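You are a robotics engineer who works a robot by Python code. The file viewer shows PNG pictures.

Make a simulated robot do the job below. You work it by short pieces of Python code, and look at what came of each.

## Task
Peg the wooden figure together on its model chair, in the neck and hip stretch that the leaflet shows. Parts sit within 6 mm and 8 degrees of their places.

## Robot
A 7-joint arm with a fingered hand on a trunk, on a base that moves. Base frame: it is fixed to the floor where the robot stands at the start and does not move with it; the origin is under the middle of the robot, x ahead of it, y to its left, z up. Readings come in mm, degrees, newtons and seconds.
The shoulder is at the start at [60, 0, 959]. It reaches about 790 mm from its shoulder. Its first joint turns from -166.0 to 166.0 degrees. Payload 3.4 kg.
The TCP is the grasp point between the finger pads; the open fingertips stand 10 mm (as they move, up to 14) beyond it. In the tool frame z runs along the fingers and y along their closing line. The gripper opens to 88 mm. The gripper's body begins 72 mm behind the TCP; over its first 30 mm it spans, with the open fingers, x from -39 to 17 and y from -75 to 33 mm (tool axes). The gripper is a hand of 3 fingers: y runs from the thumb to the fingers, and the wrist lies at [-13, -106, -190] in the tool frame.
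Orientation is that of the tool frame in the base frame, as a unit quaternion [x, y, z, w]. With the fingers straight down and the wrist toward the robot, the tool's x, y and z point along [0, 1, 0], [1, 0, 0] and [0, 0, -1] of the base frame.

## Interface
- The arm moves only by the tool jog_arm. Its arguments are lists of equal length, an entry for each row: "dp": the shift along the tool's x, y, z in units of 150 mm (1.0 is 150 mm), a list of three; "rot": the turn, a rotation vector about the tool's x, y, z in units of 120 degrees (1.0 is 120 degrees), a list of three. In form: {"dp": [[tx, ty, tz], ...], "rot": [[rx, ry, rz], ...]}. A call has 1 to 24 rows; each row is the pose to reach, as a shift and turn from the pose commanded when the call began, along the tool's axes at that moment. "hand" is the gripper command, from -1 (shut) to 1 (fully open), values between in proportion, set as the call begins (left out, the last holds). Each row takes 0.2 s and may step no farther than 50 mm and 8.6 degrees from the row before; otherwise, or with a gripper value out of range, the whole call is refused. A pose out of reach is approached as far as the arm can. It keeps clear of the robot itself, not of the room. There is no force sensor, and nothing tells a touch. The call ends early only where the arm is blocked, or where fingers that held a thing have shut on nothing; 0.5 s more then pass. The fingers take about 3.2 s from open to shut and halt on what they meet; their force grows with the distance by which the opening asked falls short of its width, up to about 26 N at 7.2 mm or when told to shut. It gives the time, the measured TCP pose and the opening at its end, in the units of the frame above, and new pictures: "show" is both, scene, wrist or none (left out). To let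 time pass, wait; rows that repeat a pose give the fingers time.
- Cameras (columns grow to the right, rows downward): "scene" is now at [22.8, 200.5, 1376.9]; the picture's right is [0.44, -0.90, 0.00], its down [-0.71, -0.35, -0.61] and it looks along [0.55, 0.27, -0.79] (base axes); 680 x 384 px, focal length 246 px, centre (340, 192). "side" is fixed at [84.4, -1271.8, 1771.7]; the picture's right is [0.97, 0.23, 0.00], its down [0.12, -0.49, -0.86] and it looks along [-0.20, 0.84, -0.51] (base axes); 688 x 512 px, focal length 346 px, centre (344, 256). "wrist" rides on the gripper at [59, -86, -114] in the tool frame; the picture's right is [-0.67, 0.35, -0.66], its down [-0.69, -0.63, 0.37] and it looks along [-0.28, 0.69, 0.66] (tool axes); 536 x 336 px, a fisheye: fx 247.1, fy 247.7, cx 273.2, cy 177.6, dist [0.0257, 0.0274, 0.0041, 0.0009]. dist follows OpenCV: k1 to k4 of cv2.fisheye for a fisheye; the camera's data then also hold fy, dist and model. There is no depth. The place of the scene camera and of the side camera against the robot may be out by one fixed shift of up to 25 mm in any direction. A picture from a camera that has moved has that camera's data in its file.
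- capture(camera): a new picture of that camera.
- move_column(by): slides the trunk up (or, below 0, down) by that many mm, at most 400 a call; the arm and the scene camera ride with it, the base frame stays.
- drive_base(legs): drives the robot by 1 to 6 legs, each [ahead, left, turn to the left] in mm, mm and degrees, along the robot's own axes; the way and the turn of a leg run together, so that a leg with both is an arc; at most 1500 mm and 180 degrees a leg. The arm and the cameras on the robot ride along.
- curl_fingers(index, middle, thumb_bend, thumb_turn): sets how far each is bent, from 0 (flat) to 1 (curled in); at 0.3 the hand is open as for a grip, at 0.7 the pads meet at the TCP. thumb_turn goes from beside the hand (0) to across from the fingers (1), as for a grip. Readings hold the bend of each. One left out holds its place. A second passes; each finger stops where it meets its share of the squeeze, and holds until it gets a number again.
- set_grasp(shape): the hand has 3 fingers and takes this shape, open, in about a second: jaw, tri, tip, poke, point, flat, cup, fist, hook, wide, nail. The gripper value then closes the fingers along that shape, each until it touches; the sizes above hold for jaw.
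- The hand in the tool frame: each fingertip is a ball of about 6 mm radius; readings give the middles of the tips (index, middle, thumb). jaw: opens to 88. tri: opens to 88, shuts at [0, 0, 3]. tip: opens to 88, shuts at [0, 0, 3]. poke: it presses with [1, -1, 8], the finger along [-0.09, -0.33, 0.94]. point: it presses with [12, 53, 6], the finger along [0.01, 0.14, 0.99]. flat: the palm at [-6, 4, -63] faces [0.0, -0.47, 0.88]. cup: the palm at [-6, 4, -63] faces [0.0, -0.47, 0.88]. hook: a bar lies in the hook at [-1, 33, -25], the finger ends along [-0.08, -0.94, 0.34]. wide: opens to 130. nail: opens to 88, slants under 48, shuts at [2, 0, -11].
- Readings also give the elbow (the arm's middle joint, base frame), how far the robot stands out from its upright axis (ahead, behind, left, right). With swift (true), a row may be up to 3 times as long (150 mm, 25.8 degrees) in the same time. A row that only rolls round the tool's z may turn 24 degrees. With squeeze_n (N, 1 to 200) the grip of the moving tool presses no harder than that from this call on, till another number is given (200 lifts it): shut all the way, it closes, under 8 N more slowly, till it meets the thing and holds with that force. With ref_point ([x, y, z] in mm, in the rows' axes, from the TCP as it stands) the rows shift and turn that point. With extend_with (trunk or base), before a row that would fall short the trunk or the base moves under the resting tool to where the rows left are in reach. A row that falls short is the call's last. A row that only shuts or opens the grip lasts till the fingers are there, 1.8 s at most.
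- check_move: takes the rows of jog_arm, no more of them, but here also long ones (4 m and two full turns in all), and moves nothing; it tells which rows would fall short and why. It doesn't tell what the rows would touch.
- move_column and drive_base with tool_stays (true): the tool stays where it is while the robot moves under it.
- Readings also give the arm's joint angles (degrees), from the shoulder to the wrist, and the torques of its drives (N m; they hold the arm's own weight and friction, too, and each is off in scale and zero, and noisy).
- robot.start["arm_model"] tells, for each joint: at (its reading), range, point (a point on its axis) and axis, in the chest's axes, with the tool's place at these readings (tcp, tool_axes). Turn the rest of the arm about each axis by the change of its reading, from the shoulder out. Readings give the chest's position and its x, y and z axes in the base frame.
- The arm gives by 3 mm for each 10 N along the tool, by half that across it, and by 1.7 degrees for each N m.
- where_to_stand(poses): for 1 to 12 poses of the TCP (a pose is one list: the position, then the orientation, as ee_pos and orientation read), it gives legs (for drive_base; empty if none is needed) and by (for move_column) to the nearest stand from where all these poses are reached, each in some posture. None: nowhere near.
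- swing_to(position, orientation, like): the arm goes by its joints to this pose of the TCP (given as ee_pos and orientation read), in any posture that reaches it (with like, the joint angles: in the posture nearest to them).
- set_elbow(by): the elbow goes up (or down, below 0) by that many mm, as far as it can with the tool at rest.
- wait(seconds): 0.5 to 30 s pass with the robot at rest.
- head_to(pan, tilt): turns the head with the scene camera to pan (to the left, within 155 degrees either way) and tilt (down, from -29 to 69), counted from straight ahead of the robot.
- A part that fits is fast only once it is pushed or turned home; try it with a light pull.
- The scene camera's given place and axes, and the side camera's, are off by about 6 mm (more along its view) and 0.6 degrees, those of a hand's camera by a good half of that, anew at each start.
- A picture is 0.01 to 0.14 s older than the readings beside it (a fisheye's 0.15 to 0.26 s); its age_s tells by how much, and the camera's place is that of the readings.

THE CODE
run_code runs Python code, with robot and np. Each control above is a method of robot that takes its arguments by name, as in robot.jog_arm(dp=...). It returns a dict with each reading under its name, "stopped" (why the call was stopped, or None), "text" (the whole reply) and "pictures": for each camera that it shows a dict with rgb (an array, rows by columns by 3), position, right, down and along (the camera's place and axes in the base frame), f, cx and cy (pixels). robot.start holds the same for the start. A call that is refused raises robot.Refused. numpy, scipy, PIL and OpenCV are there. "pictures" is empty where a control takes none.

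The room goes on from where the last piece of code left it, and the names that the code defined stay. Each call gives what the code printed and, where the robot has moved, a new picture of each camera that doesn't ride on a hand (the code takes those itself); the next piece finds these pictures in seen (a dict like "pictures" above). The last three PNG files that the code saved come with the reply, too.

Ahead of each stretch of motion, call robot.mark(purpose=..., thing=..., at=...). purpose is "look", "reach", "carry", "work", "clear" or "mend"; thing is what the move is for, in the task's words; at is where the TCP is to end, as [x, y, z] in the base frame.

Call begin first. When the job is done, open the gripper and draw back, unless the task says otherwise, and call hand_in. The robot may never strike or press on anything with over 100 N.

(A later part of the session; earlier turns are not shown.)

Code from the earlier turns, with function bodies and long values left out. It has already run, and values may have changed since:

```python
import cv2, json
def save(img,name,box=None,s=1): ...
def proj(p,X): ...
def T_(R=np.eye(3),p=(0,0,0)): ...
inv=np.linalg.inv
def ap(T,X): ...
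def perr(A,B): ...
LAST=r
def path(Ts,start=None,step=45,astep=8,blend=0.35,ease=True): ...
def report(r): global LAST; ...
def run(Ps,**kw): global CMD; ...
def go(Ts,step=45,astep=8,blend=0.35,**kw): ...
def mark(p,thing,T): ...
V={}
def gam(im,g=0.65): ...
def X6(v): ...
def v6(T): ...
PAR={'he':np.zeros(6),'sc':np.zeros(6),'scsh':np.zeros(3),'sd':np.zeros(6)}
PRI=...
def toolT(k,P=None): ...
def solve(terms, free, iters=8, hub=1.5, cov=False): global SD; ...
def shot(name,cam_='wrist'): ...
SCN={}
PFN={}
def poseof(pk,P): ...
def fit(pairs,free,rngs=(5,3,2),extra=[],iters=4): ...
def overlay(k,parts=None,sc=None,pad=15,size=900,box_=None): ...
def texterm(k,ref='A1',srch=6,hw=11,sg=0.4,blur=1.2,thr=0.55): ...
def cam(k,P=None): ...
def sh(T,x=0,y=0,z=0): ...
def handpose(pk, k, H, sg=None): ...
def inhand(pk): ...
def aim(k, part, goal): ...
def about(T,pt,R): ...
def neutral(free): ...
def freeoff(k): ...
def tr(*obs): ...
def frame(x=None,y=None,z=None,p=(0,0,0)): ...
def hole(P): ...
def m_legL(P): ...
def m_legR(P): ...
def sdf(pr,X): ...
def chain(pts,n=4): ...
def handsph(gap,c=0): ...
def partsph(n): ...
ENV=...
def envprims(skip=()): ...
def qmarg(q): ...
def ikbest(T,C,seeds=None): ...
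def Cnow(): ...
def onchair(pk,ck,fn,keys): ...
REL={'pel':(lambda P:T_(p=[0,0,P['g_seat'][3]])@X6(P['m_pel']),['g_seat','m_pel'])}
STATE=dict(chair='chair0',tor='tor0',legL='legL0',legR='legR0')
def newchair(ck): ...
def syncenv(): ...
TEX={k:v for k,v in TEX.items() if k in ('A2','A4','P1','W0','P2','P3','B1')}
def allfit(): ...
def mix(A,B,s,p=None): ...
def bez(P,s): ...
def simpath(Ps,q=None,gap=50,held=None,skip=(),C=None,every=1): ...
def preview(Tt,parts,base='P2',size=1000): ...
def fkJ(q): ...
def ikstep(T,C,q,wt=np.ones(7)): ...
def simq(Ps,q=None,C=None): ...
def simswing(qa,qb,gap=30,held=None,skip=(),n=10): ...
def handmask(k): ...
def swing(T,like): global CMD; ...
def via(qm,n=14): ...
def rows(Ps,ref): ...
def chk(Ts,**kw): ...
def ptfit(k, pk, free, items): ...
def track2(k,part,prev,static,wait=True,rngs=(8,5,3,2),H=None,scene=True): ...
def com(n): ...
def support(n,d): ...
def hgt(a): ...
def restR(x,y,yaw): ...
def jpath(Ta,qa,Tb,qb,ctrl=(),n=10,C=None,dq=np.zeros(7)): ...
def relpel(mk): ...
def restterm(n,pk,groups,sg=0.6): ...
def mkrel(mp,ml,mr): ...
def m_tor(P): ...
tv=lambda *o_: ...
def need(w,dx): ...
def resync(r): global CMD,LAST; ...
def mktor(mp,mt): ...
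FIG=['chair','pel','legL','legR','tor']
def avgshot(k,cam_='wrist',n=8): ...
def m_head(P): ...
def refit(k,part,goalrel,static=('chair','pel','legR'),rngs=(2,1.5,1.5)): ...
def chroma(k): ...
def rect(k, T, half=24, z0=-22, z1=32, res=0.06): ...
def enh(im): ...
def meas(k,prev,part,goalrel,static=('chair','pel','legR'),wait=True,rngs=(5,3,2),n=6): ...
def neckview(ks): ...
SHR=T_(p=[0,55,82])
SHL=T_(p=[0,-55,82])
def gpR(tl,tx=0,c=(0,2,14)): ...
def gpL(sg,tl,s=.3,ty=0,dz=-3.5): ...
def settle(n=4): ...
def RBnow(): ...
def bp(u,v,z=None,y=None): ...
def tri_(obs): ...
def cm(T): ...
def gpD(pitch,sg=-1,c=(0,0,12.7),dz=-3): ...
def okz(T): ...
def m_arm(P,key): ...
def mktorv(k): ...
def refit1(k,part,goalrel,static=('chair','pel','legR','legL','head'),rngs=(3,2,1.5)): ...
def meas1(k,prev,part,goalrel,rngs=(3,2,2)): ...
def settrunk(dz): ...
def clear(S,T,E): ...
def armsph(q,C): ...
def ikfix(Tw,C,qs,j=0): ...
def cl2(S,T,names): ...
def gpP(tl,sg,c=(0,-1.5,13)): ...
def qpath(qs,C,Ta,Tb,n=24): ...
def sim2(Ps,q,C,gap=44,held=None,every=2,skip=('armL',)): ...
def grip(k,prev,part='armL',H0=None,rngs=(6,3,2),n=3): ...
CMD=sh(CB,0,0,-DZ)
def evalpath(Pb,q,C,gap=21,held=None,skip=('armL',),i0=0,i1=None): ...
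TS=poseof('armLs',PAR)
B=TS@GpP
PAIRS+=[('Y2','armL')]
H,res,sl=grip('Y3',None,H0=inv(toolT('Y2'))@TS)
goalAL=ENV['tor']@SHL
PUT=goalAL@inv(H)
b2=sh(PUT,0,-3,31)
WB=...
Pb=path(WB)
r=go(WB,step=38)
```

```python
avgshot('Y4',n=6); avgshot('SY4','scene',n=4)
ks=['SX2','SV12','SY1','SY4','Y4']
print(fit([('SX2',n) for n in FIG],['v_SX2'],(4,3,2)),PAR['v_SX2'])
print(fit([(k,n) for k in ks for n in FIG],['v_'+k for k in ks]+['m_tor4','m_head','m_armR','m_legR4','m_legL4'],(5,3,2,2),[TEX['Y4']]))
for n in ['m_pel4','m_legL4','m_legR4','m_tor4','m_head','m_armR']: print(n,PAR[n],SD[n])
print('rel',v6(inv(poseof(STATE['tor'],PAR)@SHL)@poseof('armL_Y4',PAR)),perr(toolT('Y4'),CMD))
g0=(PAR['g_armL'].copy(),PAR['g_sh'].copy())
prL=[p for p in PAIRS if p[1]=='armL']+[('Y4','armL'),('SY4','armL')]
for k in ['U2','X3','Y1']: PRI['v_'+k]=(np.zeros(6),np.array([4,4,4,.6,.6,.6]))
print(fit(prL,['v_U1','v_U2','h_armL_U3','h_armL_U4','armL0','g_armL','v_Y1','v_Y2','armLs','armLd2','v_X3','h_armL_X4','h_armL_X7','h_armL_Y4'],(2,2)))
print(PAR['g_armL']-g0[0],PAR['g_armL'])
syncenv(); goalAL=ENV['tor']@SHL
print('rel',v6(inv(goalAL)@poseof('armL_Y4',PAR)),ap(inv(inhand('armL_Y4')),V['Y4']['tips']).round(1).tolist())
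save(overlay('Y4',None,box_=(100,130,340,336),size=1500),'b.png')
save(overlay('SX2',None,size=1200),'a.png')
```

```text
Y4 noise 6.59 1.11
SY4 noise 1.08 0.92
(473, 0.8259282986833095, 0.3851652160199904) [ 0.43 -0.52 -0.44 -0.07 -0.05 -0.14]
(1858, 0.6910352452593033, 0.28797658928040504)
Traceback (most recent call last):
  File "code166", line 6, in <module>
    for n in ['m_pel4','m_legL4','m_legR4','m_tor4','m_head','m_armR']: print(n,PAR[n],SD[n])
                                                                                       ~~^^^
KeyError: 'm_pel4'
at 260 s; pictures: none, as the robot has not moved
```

```python
for n in ['m_pel4','m_legL4','m_legR4','m_tor4','m_head','m_armR']: print(n,PAR[n])
print('rel',v6(inv(poseof(STATE['tor'],PAR)@SHL)@poseof('armL_Y4',PAR)),perr(toolT('Y4'),CMD))
g0=(PAR['g_armL'].copy(),PAR['g_sh'].copy())
prL=[p for p in PAIRS if p[1]=='armL']+[('Y4','armL'),('SY4','armL')]
for k in ['U2','X3','Y1']: PRI['v_'+k]=(np.zeros(6),np.array([4,4,4,.6,.6,.6]))
print(fit(prL,['v_U1','v_U2','h_armL_U3','h_armL_U4','armL0','g_armL','v_Y1','v_Y2','armLs','armLd2','v_X3','h_armL_X4','h_armL_X7','h_armL_Y4'],(2,2)))
print(PAR['g_armL']-g0[0],PAR['g_armL'])
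syncenv(); goalAL=ENV['tor']@SHL
print('rel',v6(inv(goalAL)@poseof('armL_Y4',PAR)),ap(inv(inhand('armL_Y4')),V['Y4']['tips']).round(1).tolist())
save(overlay('Y4',None,box_=(100,130,340,336),size=1500),'b.png')
save(overlay('SX2',None,size=1200),'a.png')
```

```text
m_pel4 [-0.05  0.67  0.1   0.33 -0.05  0.61]
m_legL4 [ 1.15 -0.79  0.71 -0.47 -0.92 -0.84]
m_legR4 [ 1.33 -0.67  0.57 -0.47 -3.2   0.2 ]
m_tor4 [ 0.77  0.3   0.02 -0.28  0.33  0.25]
m_head [ 0.14  0.26  0.13  0.53 -1.45  3.04]
m_armR [ 0.29  0.01  0.52 -0.41 -2.68 -0.66]
rel [-2.65 -1.86 33.44 -0.28 -0.3   0.79] [-2.2  -0.03  1.96 -0.09 -0.04  0.1 ]
(3043, 0.6744460735796718, 0.3595723799041043)
[-0.11  0.37 -1.   -0.01  0.21 -0.12 -0.22  0.03 -0.03 -0.08 -0.12 -0.04 -0.04 -0.02 -0.09  0.06 -0.01] [  0.34  -6.01  29.7   10.47  -1.44 -21.99  87.56   8.86   8.52  -1.52  30.02 111.57   6.48  -1.68  57.93 104.67   7.2 ]
rel [-2.75 -2.02 33.56 -0.45 -0.29  0.63] [[18.4, 1.9, 19.1], [20.4, -6.5, 7.8], [-16.8, -1.0, 15.4]]
at 260 s; pictures: b.png, a.png
```

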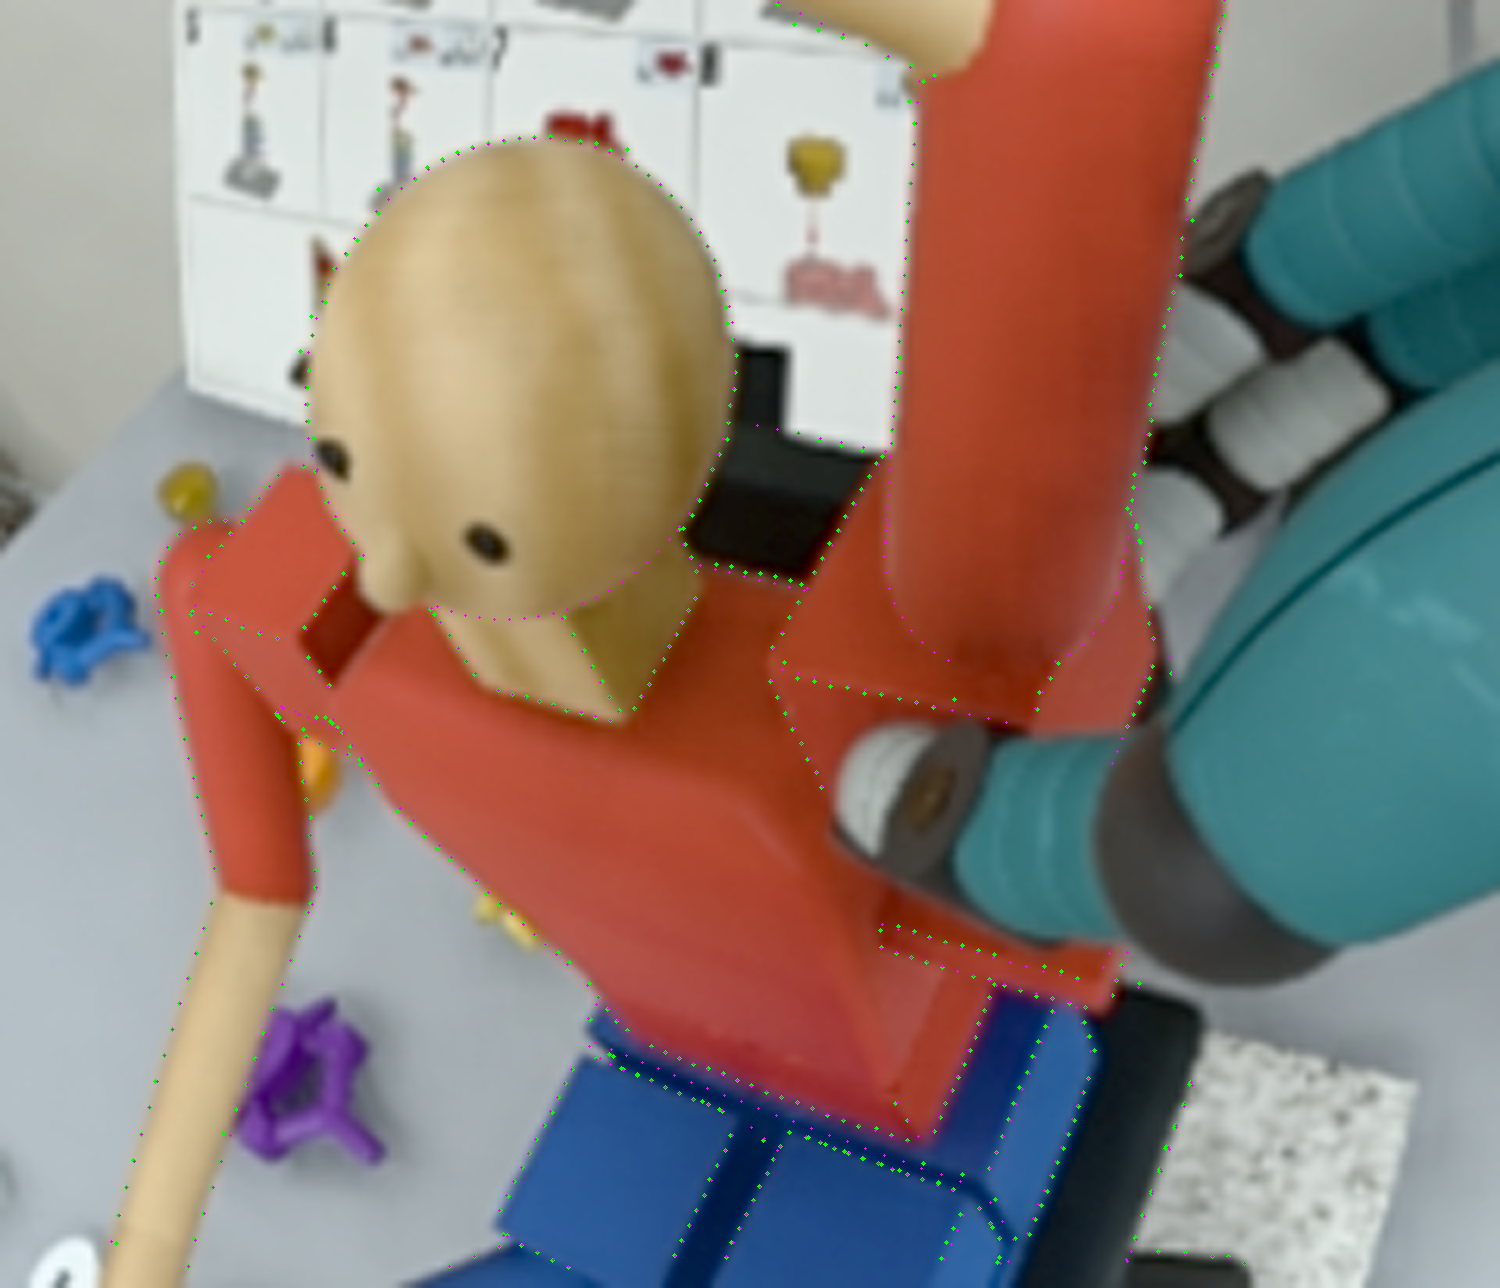

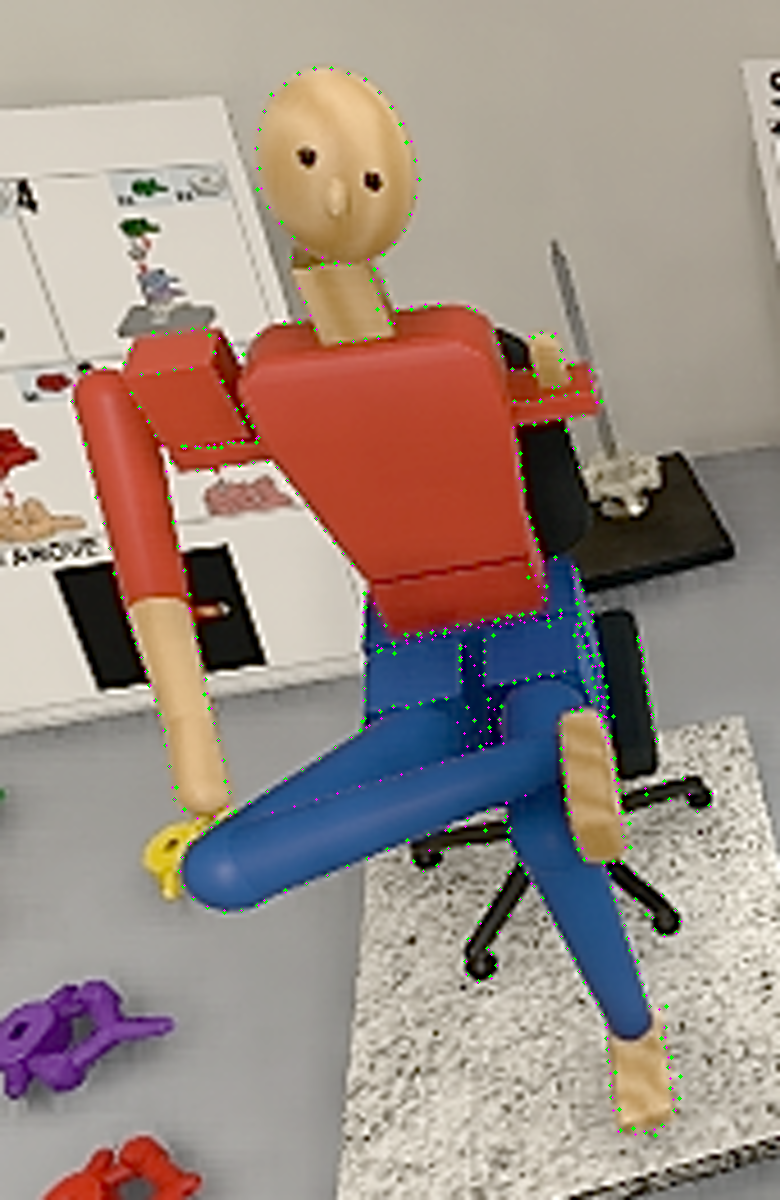

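```python
def meas2(k,prev,rngs=(3,2,2)):
    report(robot.wait(seconds=.5)); part='armL'
    shot(k); avgshot(k,n=4); s_='S'+k; shot(s_,'scene'); SCN[k]=dict(STATE); pk=part+'_'+k; SCN[k][part]=pk
    hk=handpose(pk,k,inhand(part+'_'+prev),[4,4,4,5,5,5]); print('part fit',fit([(k,part)],[hk],rngs))
    mktorv(k); PFN['armR@'+k]=(lambda P:poseof('tor_'+k,P)@SHR@X6(P['m_armR']),['tor_'+k,'m_armR']); SCN[k]['armR']='armR@'+k; SCN[s_]=dict(SCN[k])
    fit([(k,n) for n in FIG],['v_'+k],(5,3)); fit([(s_,n) for n in FIG],['v_'+s_],(3,)); TEX[k]=texterm(k)
    return refit(k,part,SHL,[n for n in FIG if n!='tor'],(3,2,1.5))
T1=aim('Y4','armL',goalAL@X6([-0.7,-0.3,18.5,0,0,0]))
r=run([sh(T1,0,0,10),sh(T1,0,0,4),T1])
gA,Ta=meas2('Y5','Y4')
save(np.hstack([overlay('Y5',None,box_=(170,180,326,336),size=800),overlay('SY5',['armL','tor'],box_=(245,185,295,235),size=800)]),'a.png')
```

```text
t 261.3 stopped None pos [ 620.46  384.78 1060.8 ] err [-0.85 -0.74  2.69  0.05 -0.09  0.1 ] gap 19.7 
 q [39.8, 1.8, 41.2, 132.8, -84.3, -38.1, 120.8] tq [-0.52, -3.03, -0.06, -5.92, 0.57, -0.27, -0.04] 
 tips [[5.6, 14.5, 3.5], [-8.4, 16.8, 3.8], [0.1, -20.6, 3.0]] elbow [ 273.96  207.53 1359.  ]
t 261.8 stopped None pos [ 620.55  384.75 1060.7 ] err [-0.76 -0.77  2.59  0.05 -0.09  0.1 ] gap 19.7 
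 q [39.8, 1.8, 41.2, 132.8, -84.3, -38.1, 120.8] tq [-0.2, -3.86, 0.01, -5.92, 0.44, -0.34, 0.0] 
 tips [[5.6, 14.5, 3.5], [-8.4, 16.8, 3.8], [0.1, -20.6, 3.0]] elbow [ 273.96  207.53 1359.  ]
Y5 tool err by camera [-1.78 -1.05  2.49  0.21 -0.01  0.16]
Y5 noise 1.23 1.09
part fit (238, 0.7066060874869663, 0.34738180272664587)
Y5 (1018, 0.5746306003959183, 0.31124995588578075) tor [-0.26 -0.    0.07  0.18  0.11 -0.04] tool [-1.05  0.11  1.69  0.24  0.02  0.17] 
  peg top [ 615.71  389.3  1040.17] slip [-0.2  -0.09  0.06 -0.02  0.08 -0.03] 
  REL [ 0.35  0.12 18.44  0.12  0.02  0.08] [0.17 0.09 0.05 0.05 0.1  0.11]
at 262 s; pictures: scene, side, a.png
```

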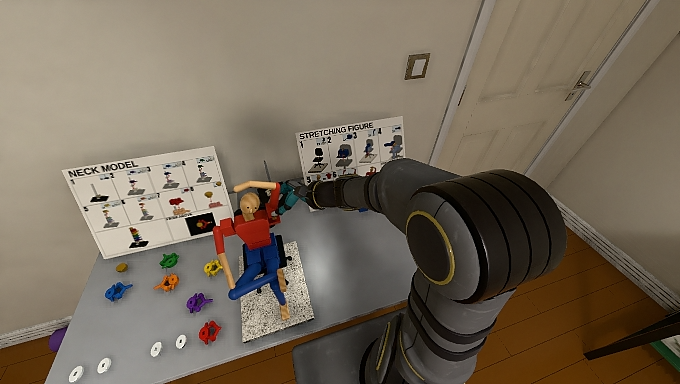

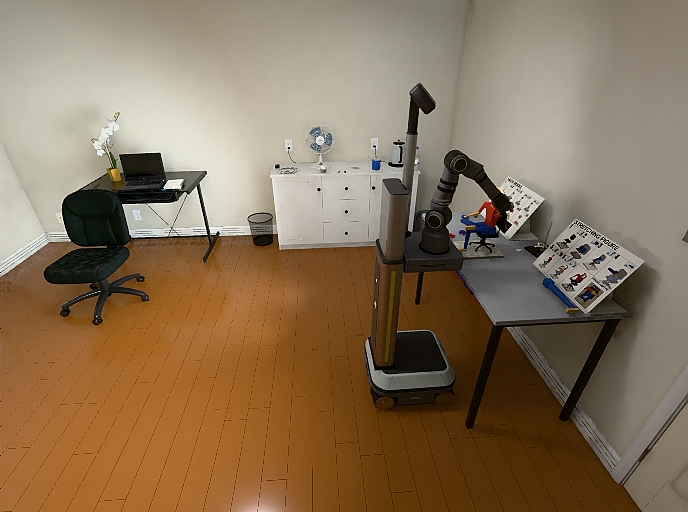

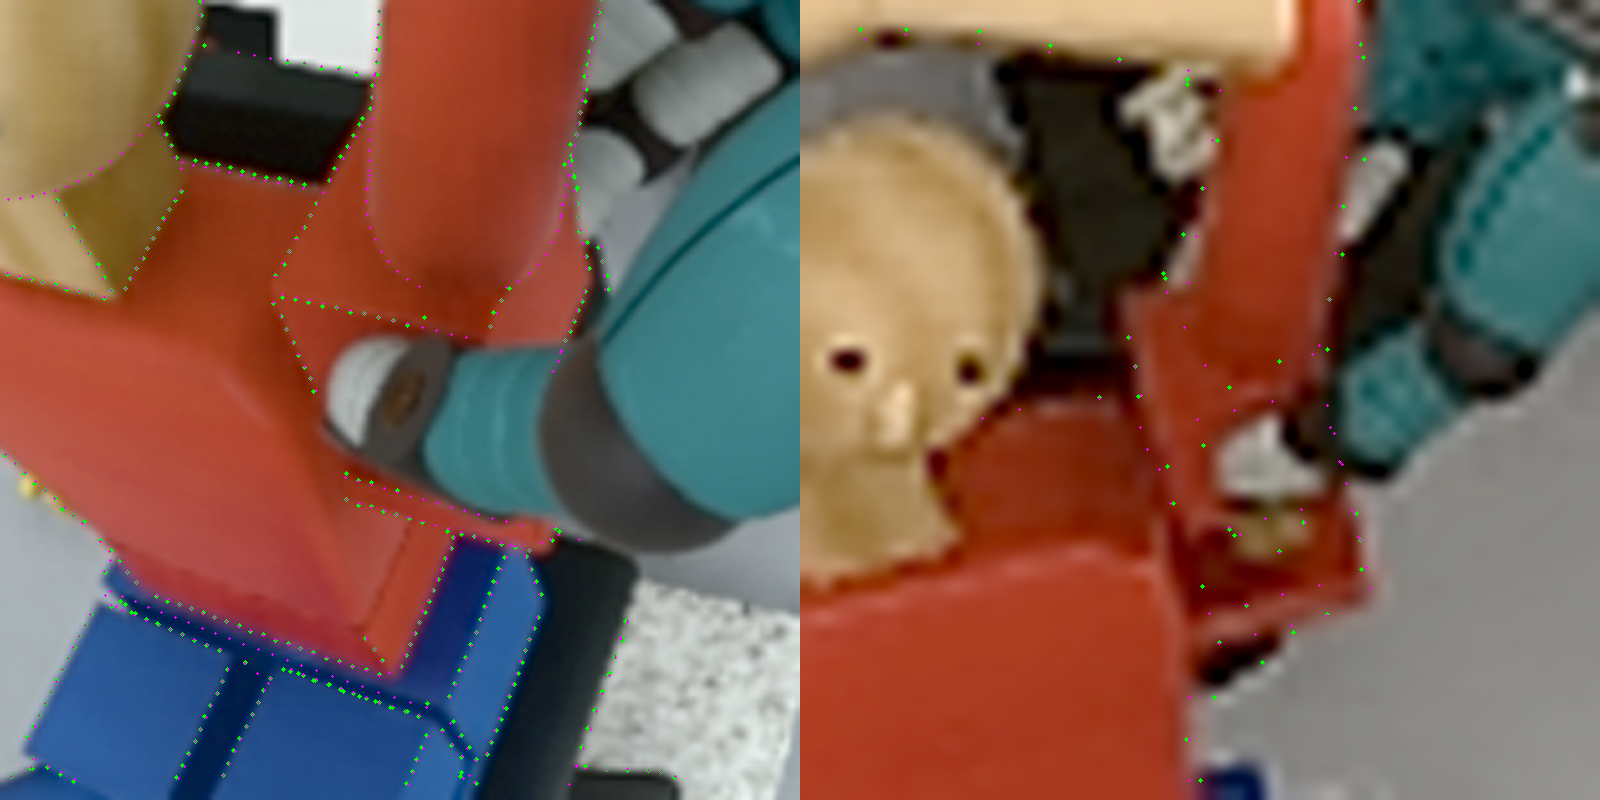

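```python
Tc=sh(CMD,-0.3,-0.1,0)
mark('work','left arm',sh(Tc,0,0,-20))
r=run([sh(Tc,0,0,-z) for z in (1.6,3.4,5.2,7)])
gA,Ta=meas2('Y6','Y5')
save(np.hstack([overlay('Y6',None,box_=(170,180,326,336),size=800),overlay('SY6',['armL','tor'],box_=(245,185,295,235),size=800)]),'a.png')
```

```text
t 263.0 stopped None pos [ 620.6   385.57 1053.7 ] err [-0.41  0.15  2.59  0.01 -0.12  0.16] gap 20.1 
 q [39.5, 3.1, 41.3, 133.2, -82.6, -37.3, 118.3] tq [-0.8, -3.92, 0.37, -5.37, 0.52, -0.4, -0.05] 
 tips [[5.6, 14.5, 3.5], [-8.4, 16.8, 3.8], [2.8, -19.8, 2.5]] elbow [ 276.8   205.89 1359.6 ]
t 263.5 stopped None pos [ 620.64  385.03 1053.4 ] err [-0.37 -0.39  2.29  0.1  -0.24  0.2 ] gap 20.1 
 q [39.5, 3.3, 41.2, 133.2, -82.7, -37.4, 118.2] tq [-0.34, -3.17, -0.11, -5.95, 0.48, -0.35, 0.0] 
 tips [[5.6, 14.5, 3.5], [-8.4, 16.8, 3.8], [2.8, -19.8, 2.5]] elbow [ 276.8   205.89 1359.6 ]
Y6 tool err by camera [-2.23  0.87  0.53  0.06 -0.07  0.2 ]
Y6 noise 3.19 2.3
part fit (234, 0.8016721393987365, 0.4494509802578384)
Y6 (1035, 0.6442395656886584, 0.3613552383174144) tor [-0.06 -0.44 -0.01 -0.03  0.   -0.25] tool [-1.29  1.02  1.9   0.26 -0.04  0.15] 
  peg top [ 615.53  389.22 1040.3 ] slip [-0.19 -0.16  0.42 -1.29  1.96 -1.05] 
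  REL [-0.11  0.85 11.93 -0.94  2.02 -0.78] [0.17 0.09 0.05 0.06 0.1  0.11]
at 263 s; pictures: scene, side, a.png
```

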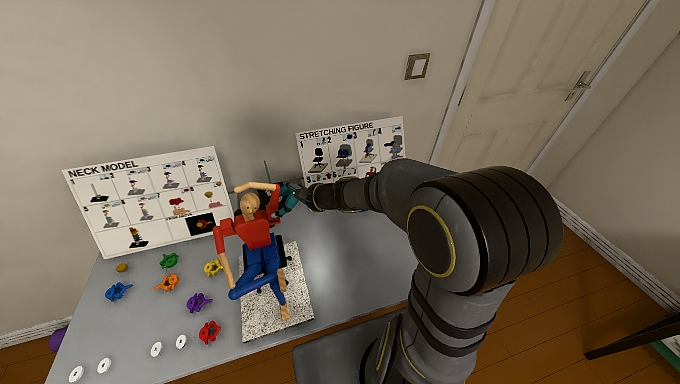

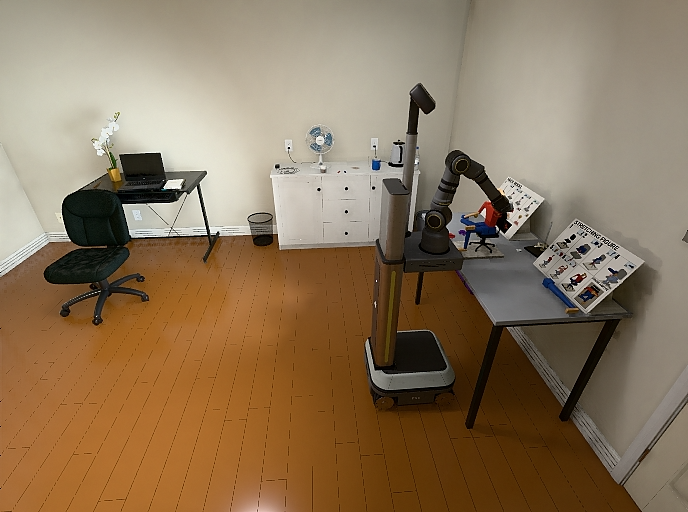

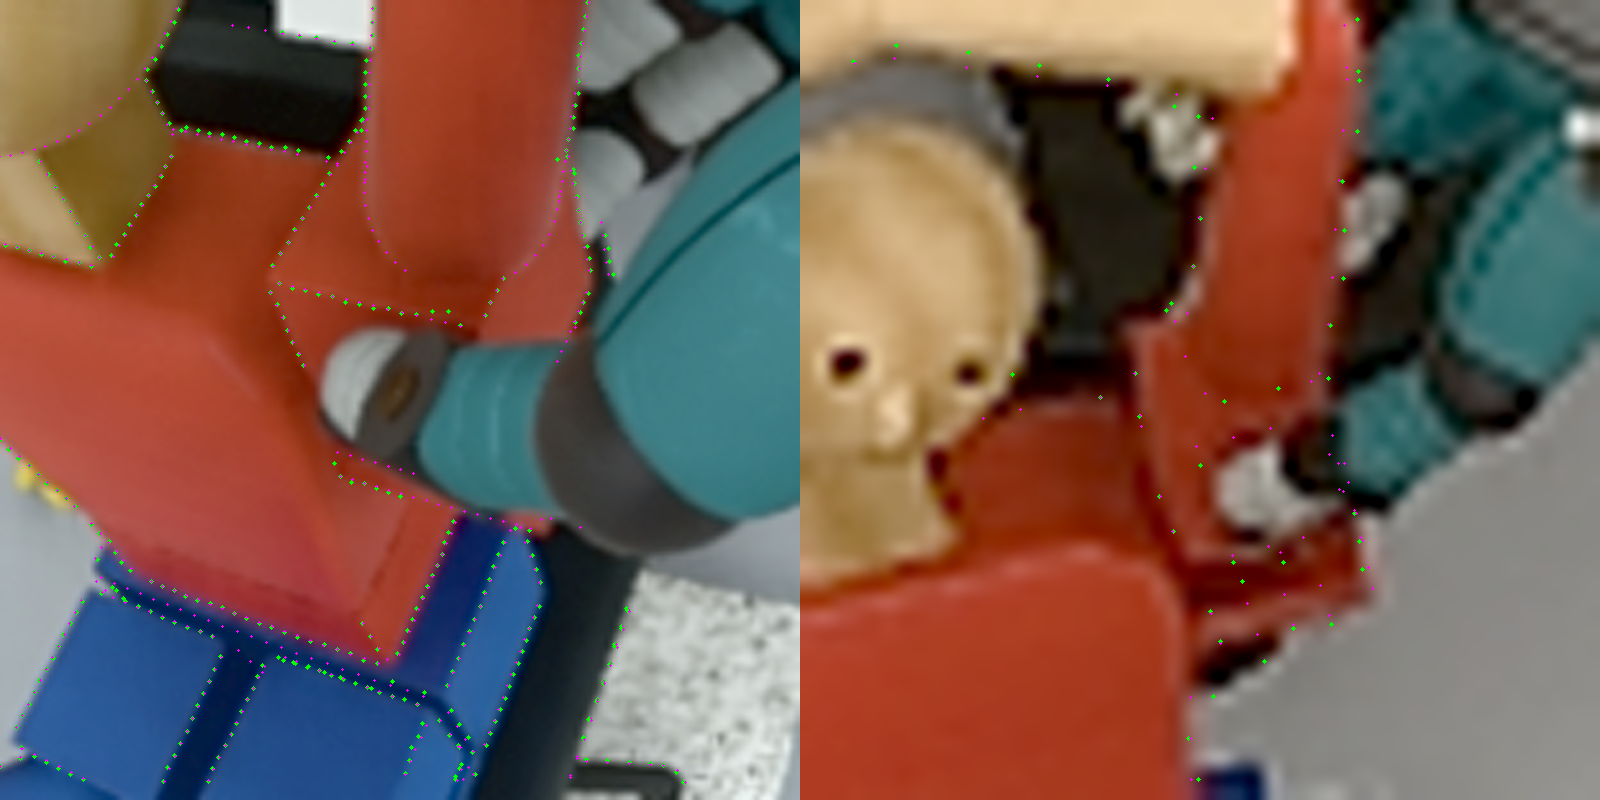

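```python
T1=aim('Y6','armL',gA@X6([0,0.3,-1.6,-0.3,0.8,-0.3]))
r=run([mix(CMD,T1,s) for s in (.2,.42,.64,.84,1)])
gA,Ta=meas2('Y7','Y6')
save(np.hstack([overlay('Y7',None,box_=(170,180,326,336),size=800),overlay('SY7',['armL','tor'],box_=(245,185,295,235),size=800)]),'a.png')
save(gam(V['Y7']['rgb']),'b.png',None,2.5)
```

```text
t 264.8 stopped None pos [ 621.47  384.66 1041.8 ] err [ 0.7  -0.05  4.17  0.1  -0.13 -0.3 ] gap 20.6 
 q [39.3, 6.3, 41.0, 134.4, -77.5, -37.4, 110.3] tq [0.08, -3.22, -0.18, -4.47, 0.25, -0.19, -0.11] 
 tips [[5.6, 14.5, 3.5], [-8.4, 16.8, 3.8], [0.6, -19.4, 3.6]] elbow [ 286.05  197.37 1354.8 ]
t 265.3 stopped None pos [ 621.41  384.47 1041.7 ] err [ 0.64 -0.24  4.07  0.1  -0.13 -0.3 ] gap 20.6 
 q [39.3, 6.3, 40.9, 134.4, -77.5, -37.4, 110.3] tq [-0.23, -3.47, 0.09, -4.68, 0.1, -0.1, -0.06] 
 tips [[5.6, 14.5, 3.5], [-8.4, 16.8, 3.8], [0.6, -19.4, 3.6]] elbow [ 286.05  197.37 1354.8 ]
Y7 tool err by camera [-0.17 -0.12  2.69  0.14 -0.09 -0.24]
Y7 noise 2.06 2.46
part fit (219, 0.6807654781968548, 0.3522386896878695)
Y7 (1025, 0.6363111797738303, 0.33800796869648125) tor [ 0.09 -0.7  -0.09  0.1   0.14  0.64] tool [-0.42  0.6   3.08  0.21  0.   -0.3 ] 
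  peg top [ 616.79  388.8  1040.09] slip [ 0.3  -0.03 -0.07  0.64 -1.09  1.16] 
  REL [-0.03  0.26 -0.28  0.17 -0.39 -0.47] [0.17 0.1  0.05 0.06 0.1  0.11]
at 265 s; pictures: scene, side, a.png, b.png
```

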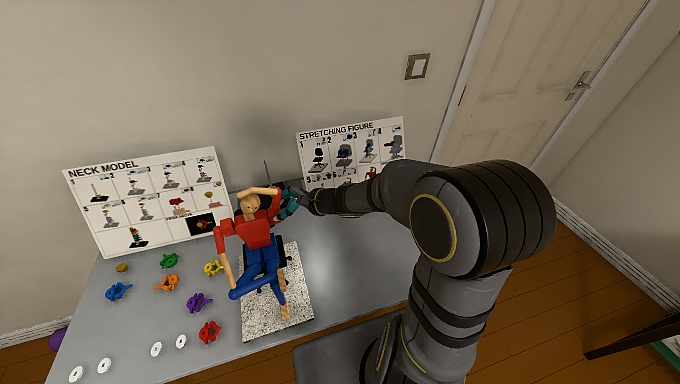

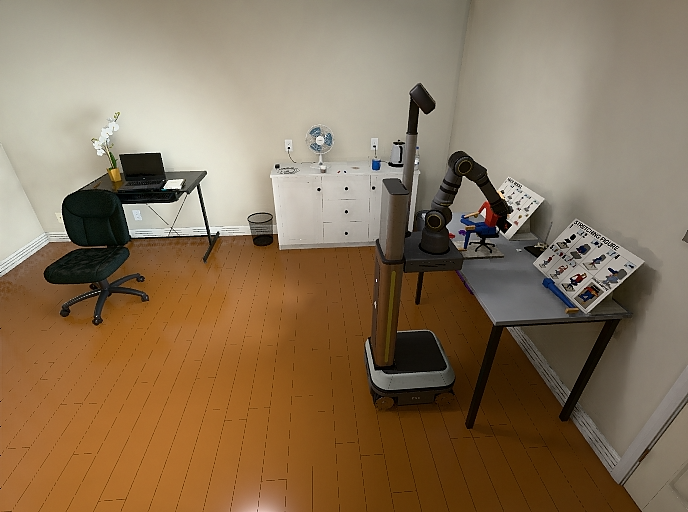

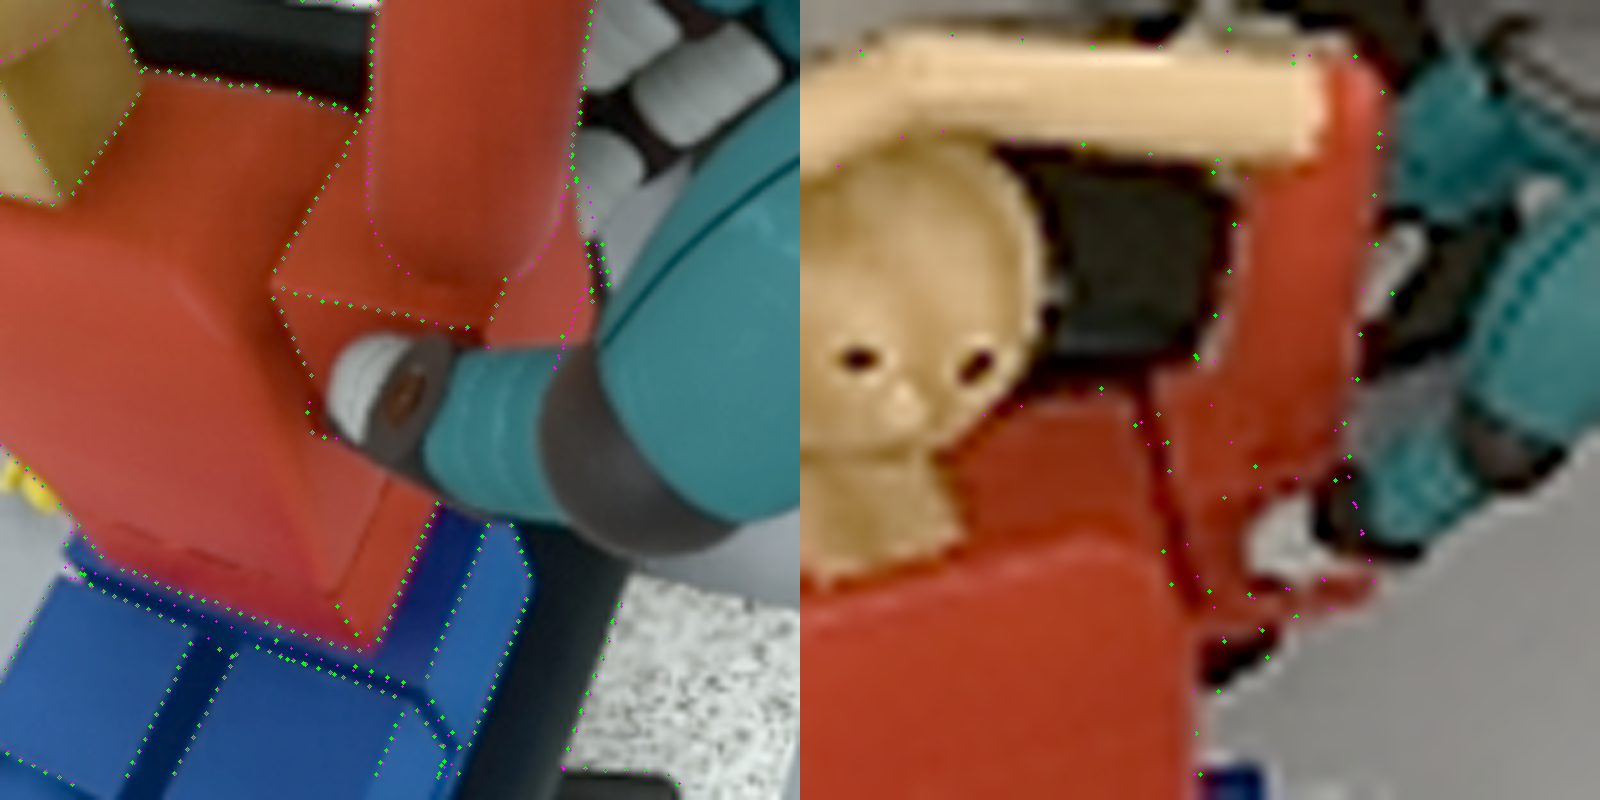

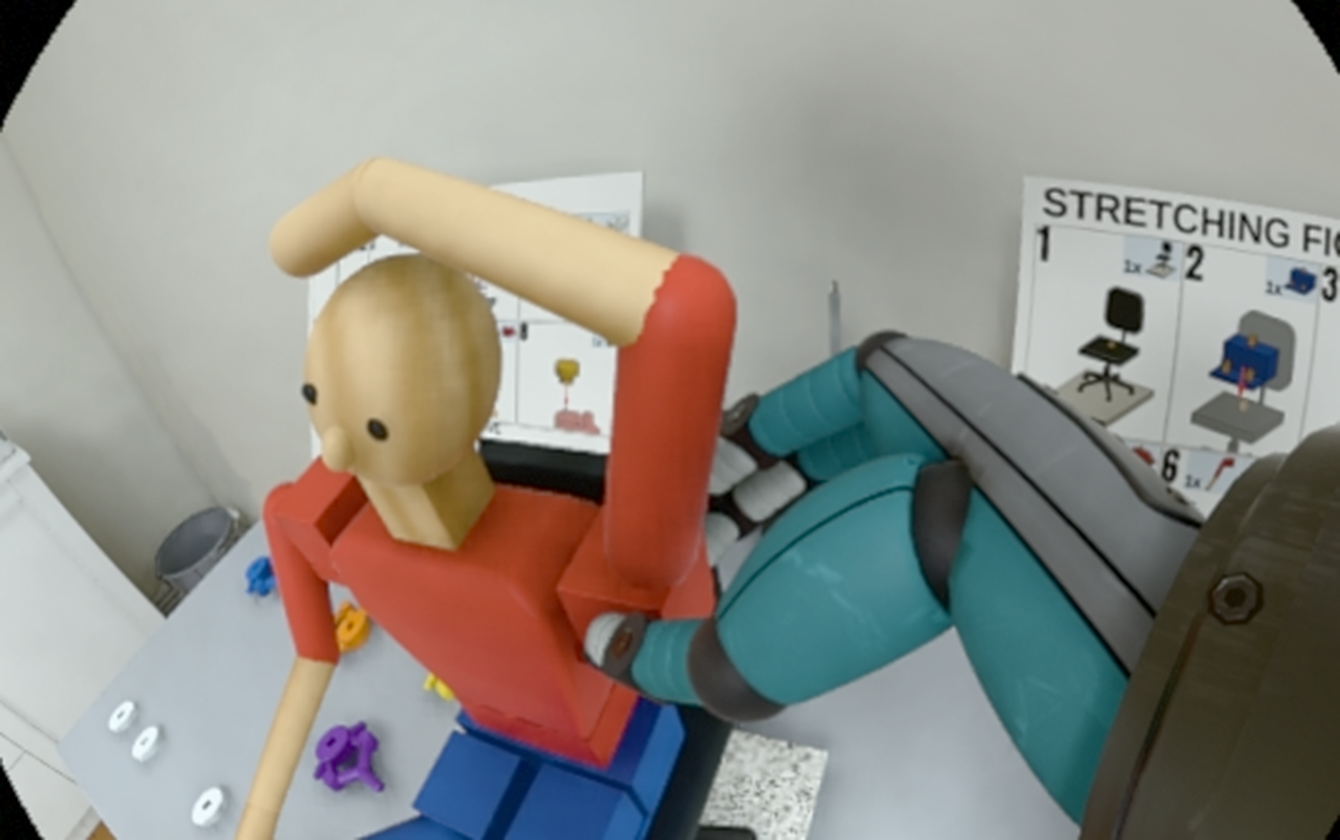

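```python
PAR['m_armL']=np.zeros(6); PRI['m_armL']=(np.zeros(6),np.array([1,1,2,3,3,3]))
REL['armL']=(lambda P:REL['tor'][0](P)@SHL@X6(P['m_armL']),REL['tor'][1]+['m_armL'])
onchair('armL@chair4','chair4',*REL['armL']); STATE['armL']='armL@chair4'; FIG.append('armL'); syncenv()
Tt=toolT('Y7'); off=Tt[:3,3]-CMD[:3,3]
s0=sh(CMD,0,0,1); R1=CMD@T_(p=[0,0,-60]); R2=sh(R1,-25,-95,35)
Pr=[CMD@T_(p=[0,-0.5,-9])]+path([R1,R2],step=35,start=CMD@T_(p=[0,0,-9]))
cl=[cl2(handsph(42),sh(T,*off),['chair','armL','tor','head']) for T in [s0]+Pr]; print(np.minimum(cl,999).tolist())
if np.min(cl)>1.5 and chk([R1,R2]):
    mark('clear','left arm',R2)
    r=run([s0],hand=0.0)
    if r['finger_gap']>38:
        r=run(Pr); report(robot.wait(seconds=.5))
        shot('Z1'); avgshot('Z1',n=6); shot('SZ1','scene'); avgshot('SZ1','scene',n=4); shot('DZ1','side')
        save(gam(V['Z1']['rgb']),'b.png',None,2.5)
```

```text
[[24.0, 1.9, 3.1, 41.5], [31.5, 2.6, 11.0, 47.8], [48.2, 8.1, 24.0, 53.8], [77.7, 26.6, 51.5, 68.8], [107.4, 44.4, 80.5, 90.7], [999.0, 65.5, 107.4, 115.9], [999.0, 90.6, 135.8, 142.8], [999.0, 104.1, 150.2, 156.7]]
5 rows: every row is in reach
t 266.9 stopped None pos [ 619.32  384.82 1040.5 ] err [-1.45  0.11  1.87 -0.02 -0.22 -0.27] gap 43.5 
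 q [39.3, 6.0, 41.0, 134.5, -77.5, -37.4, 110.6] tq [-0.38, -3.71, 0.34, -5.32, 0.33, -0.36, -0.03] 
 tips [[4.7, 27.9, 2.6], [-9.3, 28.5, 3.7], [1.0, -28.6, 3.4]] elbow [ 291.48  200.89 1356.6 ]
t 269.1 stopped None pos [ 596.53  238.42 1112.  ] err [-0.11 -3.18  3.53  0.1  -0.13 -0.3 ] gap 43.5 
 q [53.2, -3.7, 24.1, 127.7, -106.1, -64.6, 128.5] tq [-0.59, -3.11, -0.15, -6.27, 0.71, -0.19, -0.05] 
 tips [[4.7, 27.9, 2.6], [-9.3, 28.5, 3.7], [1.0, -28.6, 3.4]] elbow [ 251.51  210.18 1361.8 ]
t 269.6 stopped None pos [ 596.81  238.65 1111.9 ] err [ 0.17 -2.96  3.43  0.1  -0.13 -0.3 ] gap 43.5 
 q [53.1, -3.7, 24.1, 127.7, -106.1, -64.5, 128.5] tq [-0.48, -3.65, -0.04, -5.97, 0.66, -0.25, -0.02] 
 tips [[4.7, 27.9, 2.6], [-9.3, 28.5, 3.7], [1.0, -28.6, 3.4]] elbow [ 251.51  210.18 1361.8 ]
Z1 tool err by camera [-0.38 -2.84  2.62  0.08 -0.04 -0.31]
Z1 noise 2.05 0.97
SZ1 noise 1.07 0.92
at 270 s; pictures: scene, side, b.png
```

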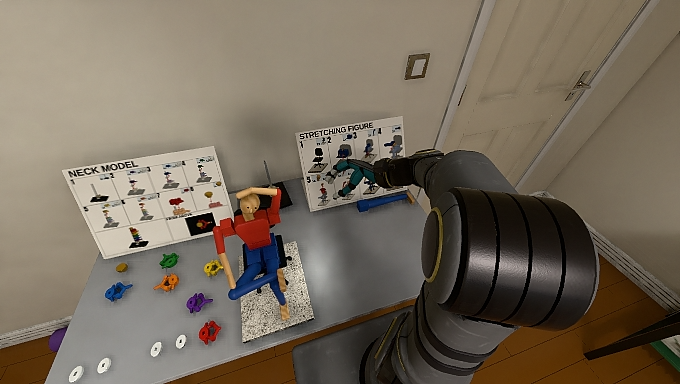

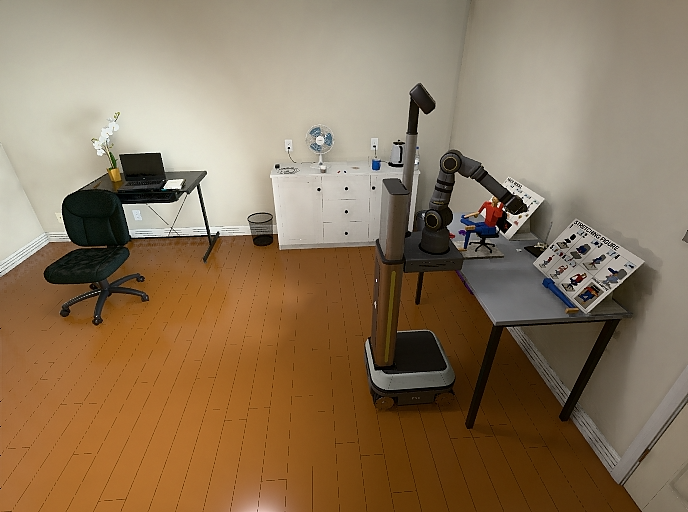

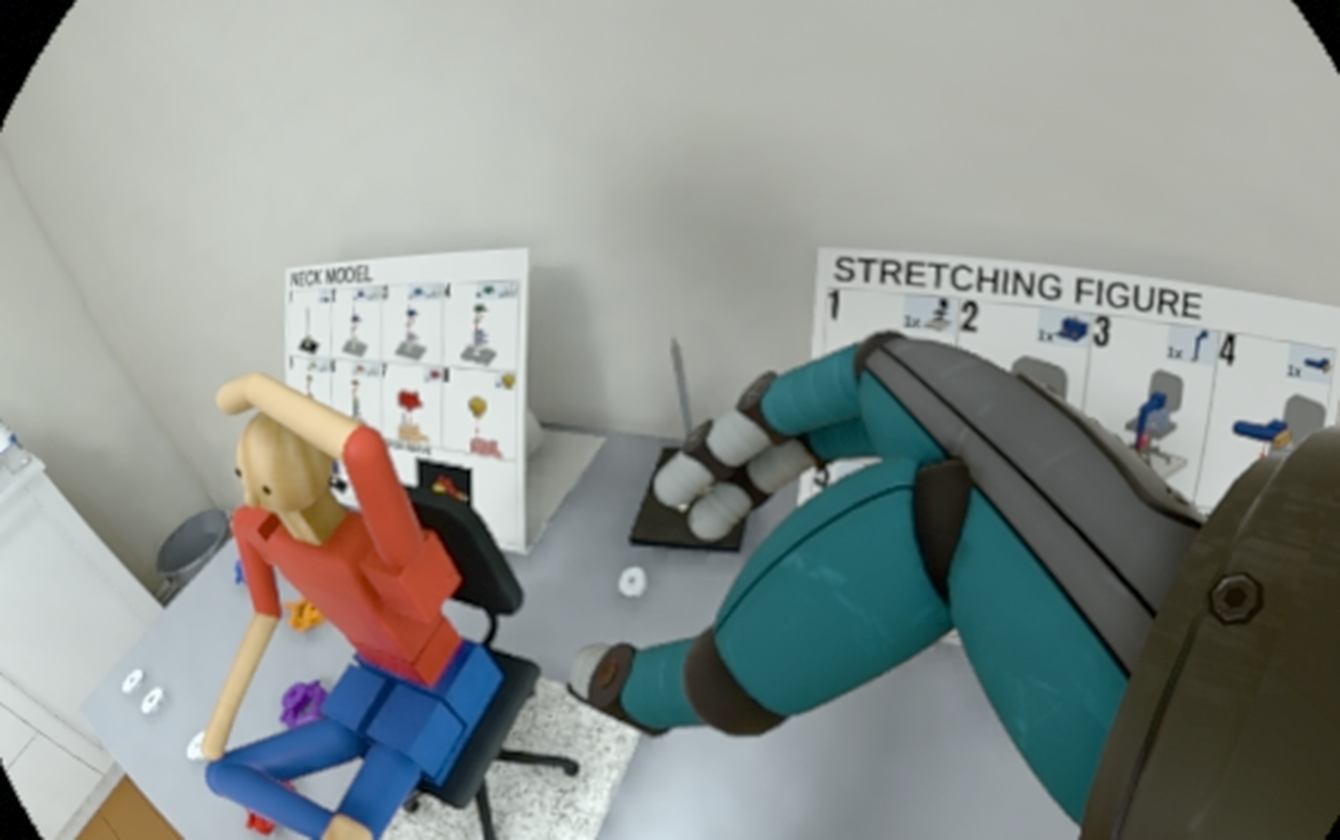

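```python
SCN['Z1']=dict(STATE); SCN['SZ1']=dict(STATE)
fit([('Z1',n) for n in FIG],['v_Z1'],(5,3)); fit([('SZ1',n) for n in FIG],['v_SZ1'],(3,)); TEX['Z1']=texterm('Z1')
ms=dict(pel='m_pel4',legL='m_legL4',legR='m_legR4',tor='m_tor4',head='m_head',armR='m_armR',armL='m_armL')
for m in ms.values(): PRI[m]=(np.zeros(6),np.array([3,3,5,6,6,6.]))
print(fit([(k,n) for k in ('Z1','SZ1') for n in FIG],['v_Z1','v_SZ1']+list(ms.values()),(3,2,2),[TEX['Z1']]))
P0=dict(PAR); P0.update({m:np.zeros(6) for m in ms.values()})
for n in ms:
    A=poseof(STATE[n],P0); B=poseof(STATE[n],PAR); d=v6(inv(A)@B); c=partsph(n)[:,:3]; c=(c.min(0)+c.max(0))/2
    print(n,'at socket %.1f mm'%np.linalg.norm(d[:3]),'at middle %.1f mm'%np.linalg.norm(ap(A,c)-ap(B,c)),'%.1f deg'%np.linalg.norm(d[3:]),d)
save(overlay('Z1',None,size=1100),'a.png')
def topview(k,z=790):
    xs=np.arange(1000,380,-1.); ys=np.arange(1020,-200,-1.); X=np.stack([*np.meshgrid(xs,ys,indexing='ij'),np.full((len(xs),len(ys)),z)],-1)
    uv=proj(cam(k),X.reshape(-1,3)).reshape(len(xs),len(ys),2).astype(np.float32)-.5
    return cv2.remap(gam(V[k]['rgb']),uv[...,0],uv[...,1],cv2.INTER_CUBIC)
save(np.vstack([topview('S0'),topview('SZ1')]),'b.png')
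save(np.hstack([cv2.resize(gam(V['Y2']['rgb'])[5:125,320:480],None,fx=6,fy=6,interpolation=cv2.INTER_CUBIC),cv2.resize(gam(V['SZ1']['rgb'])[170:350,200:330],None,fx=4,fy=4,interpolation=cv2.INTER_CUBIC)]),'c.png')
```

```text
(882, 0.7491584774411912, 0.27770427676496345)
pel at socket 1.7 mm at middle 1.6 mm 3.8 deg [ 1.7  -0.18 -0.19 -0.84 -3.44 -1.51]
legL at socket 2.4 mm at middle 3.0 mm 2.5 deg [ 1.09 -1.33  1.66 -0.25 -2.41 -0.65]
legR at socket 1.4 mm at middle 2.6 mm 3.4 deg [ 0.15 -0.68  1.16  0.05 -3.24  0.99]
tor at socket 0.7 mm at middle 0.7 mm 1.6 deg [-0.06  0.07  0.71  0.22  0.04  1.6 ]
head at socket 1.5 mm at middle 0.4 mm 5.7 deg [ 0.8   1.3  -0.13  1.11 -1.82  5.33]
armR at socket 1.9 mm at middle 1.4 mm 3.2 deg [-0.59 -0.13  1.82 -1.63 -2.75  0.4 ]
armL at socket 2.0 mm at middle 1.3 mm 0.9 deg [ 1.97  0.28  0.22 -0.06 -0.47  0.72]
at 270 s; pictures: a.png, b.png, c.png
```

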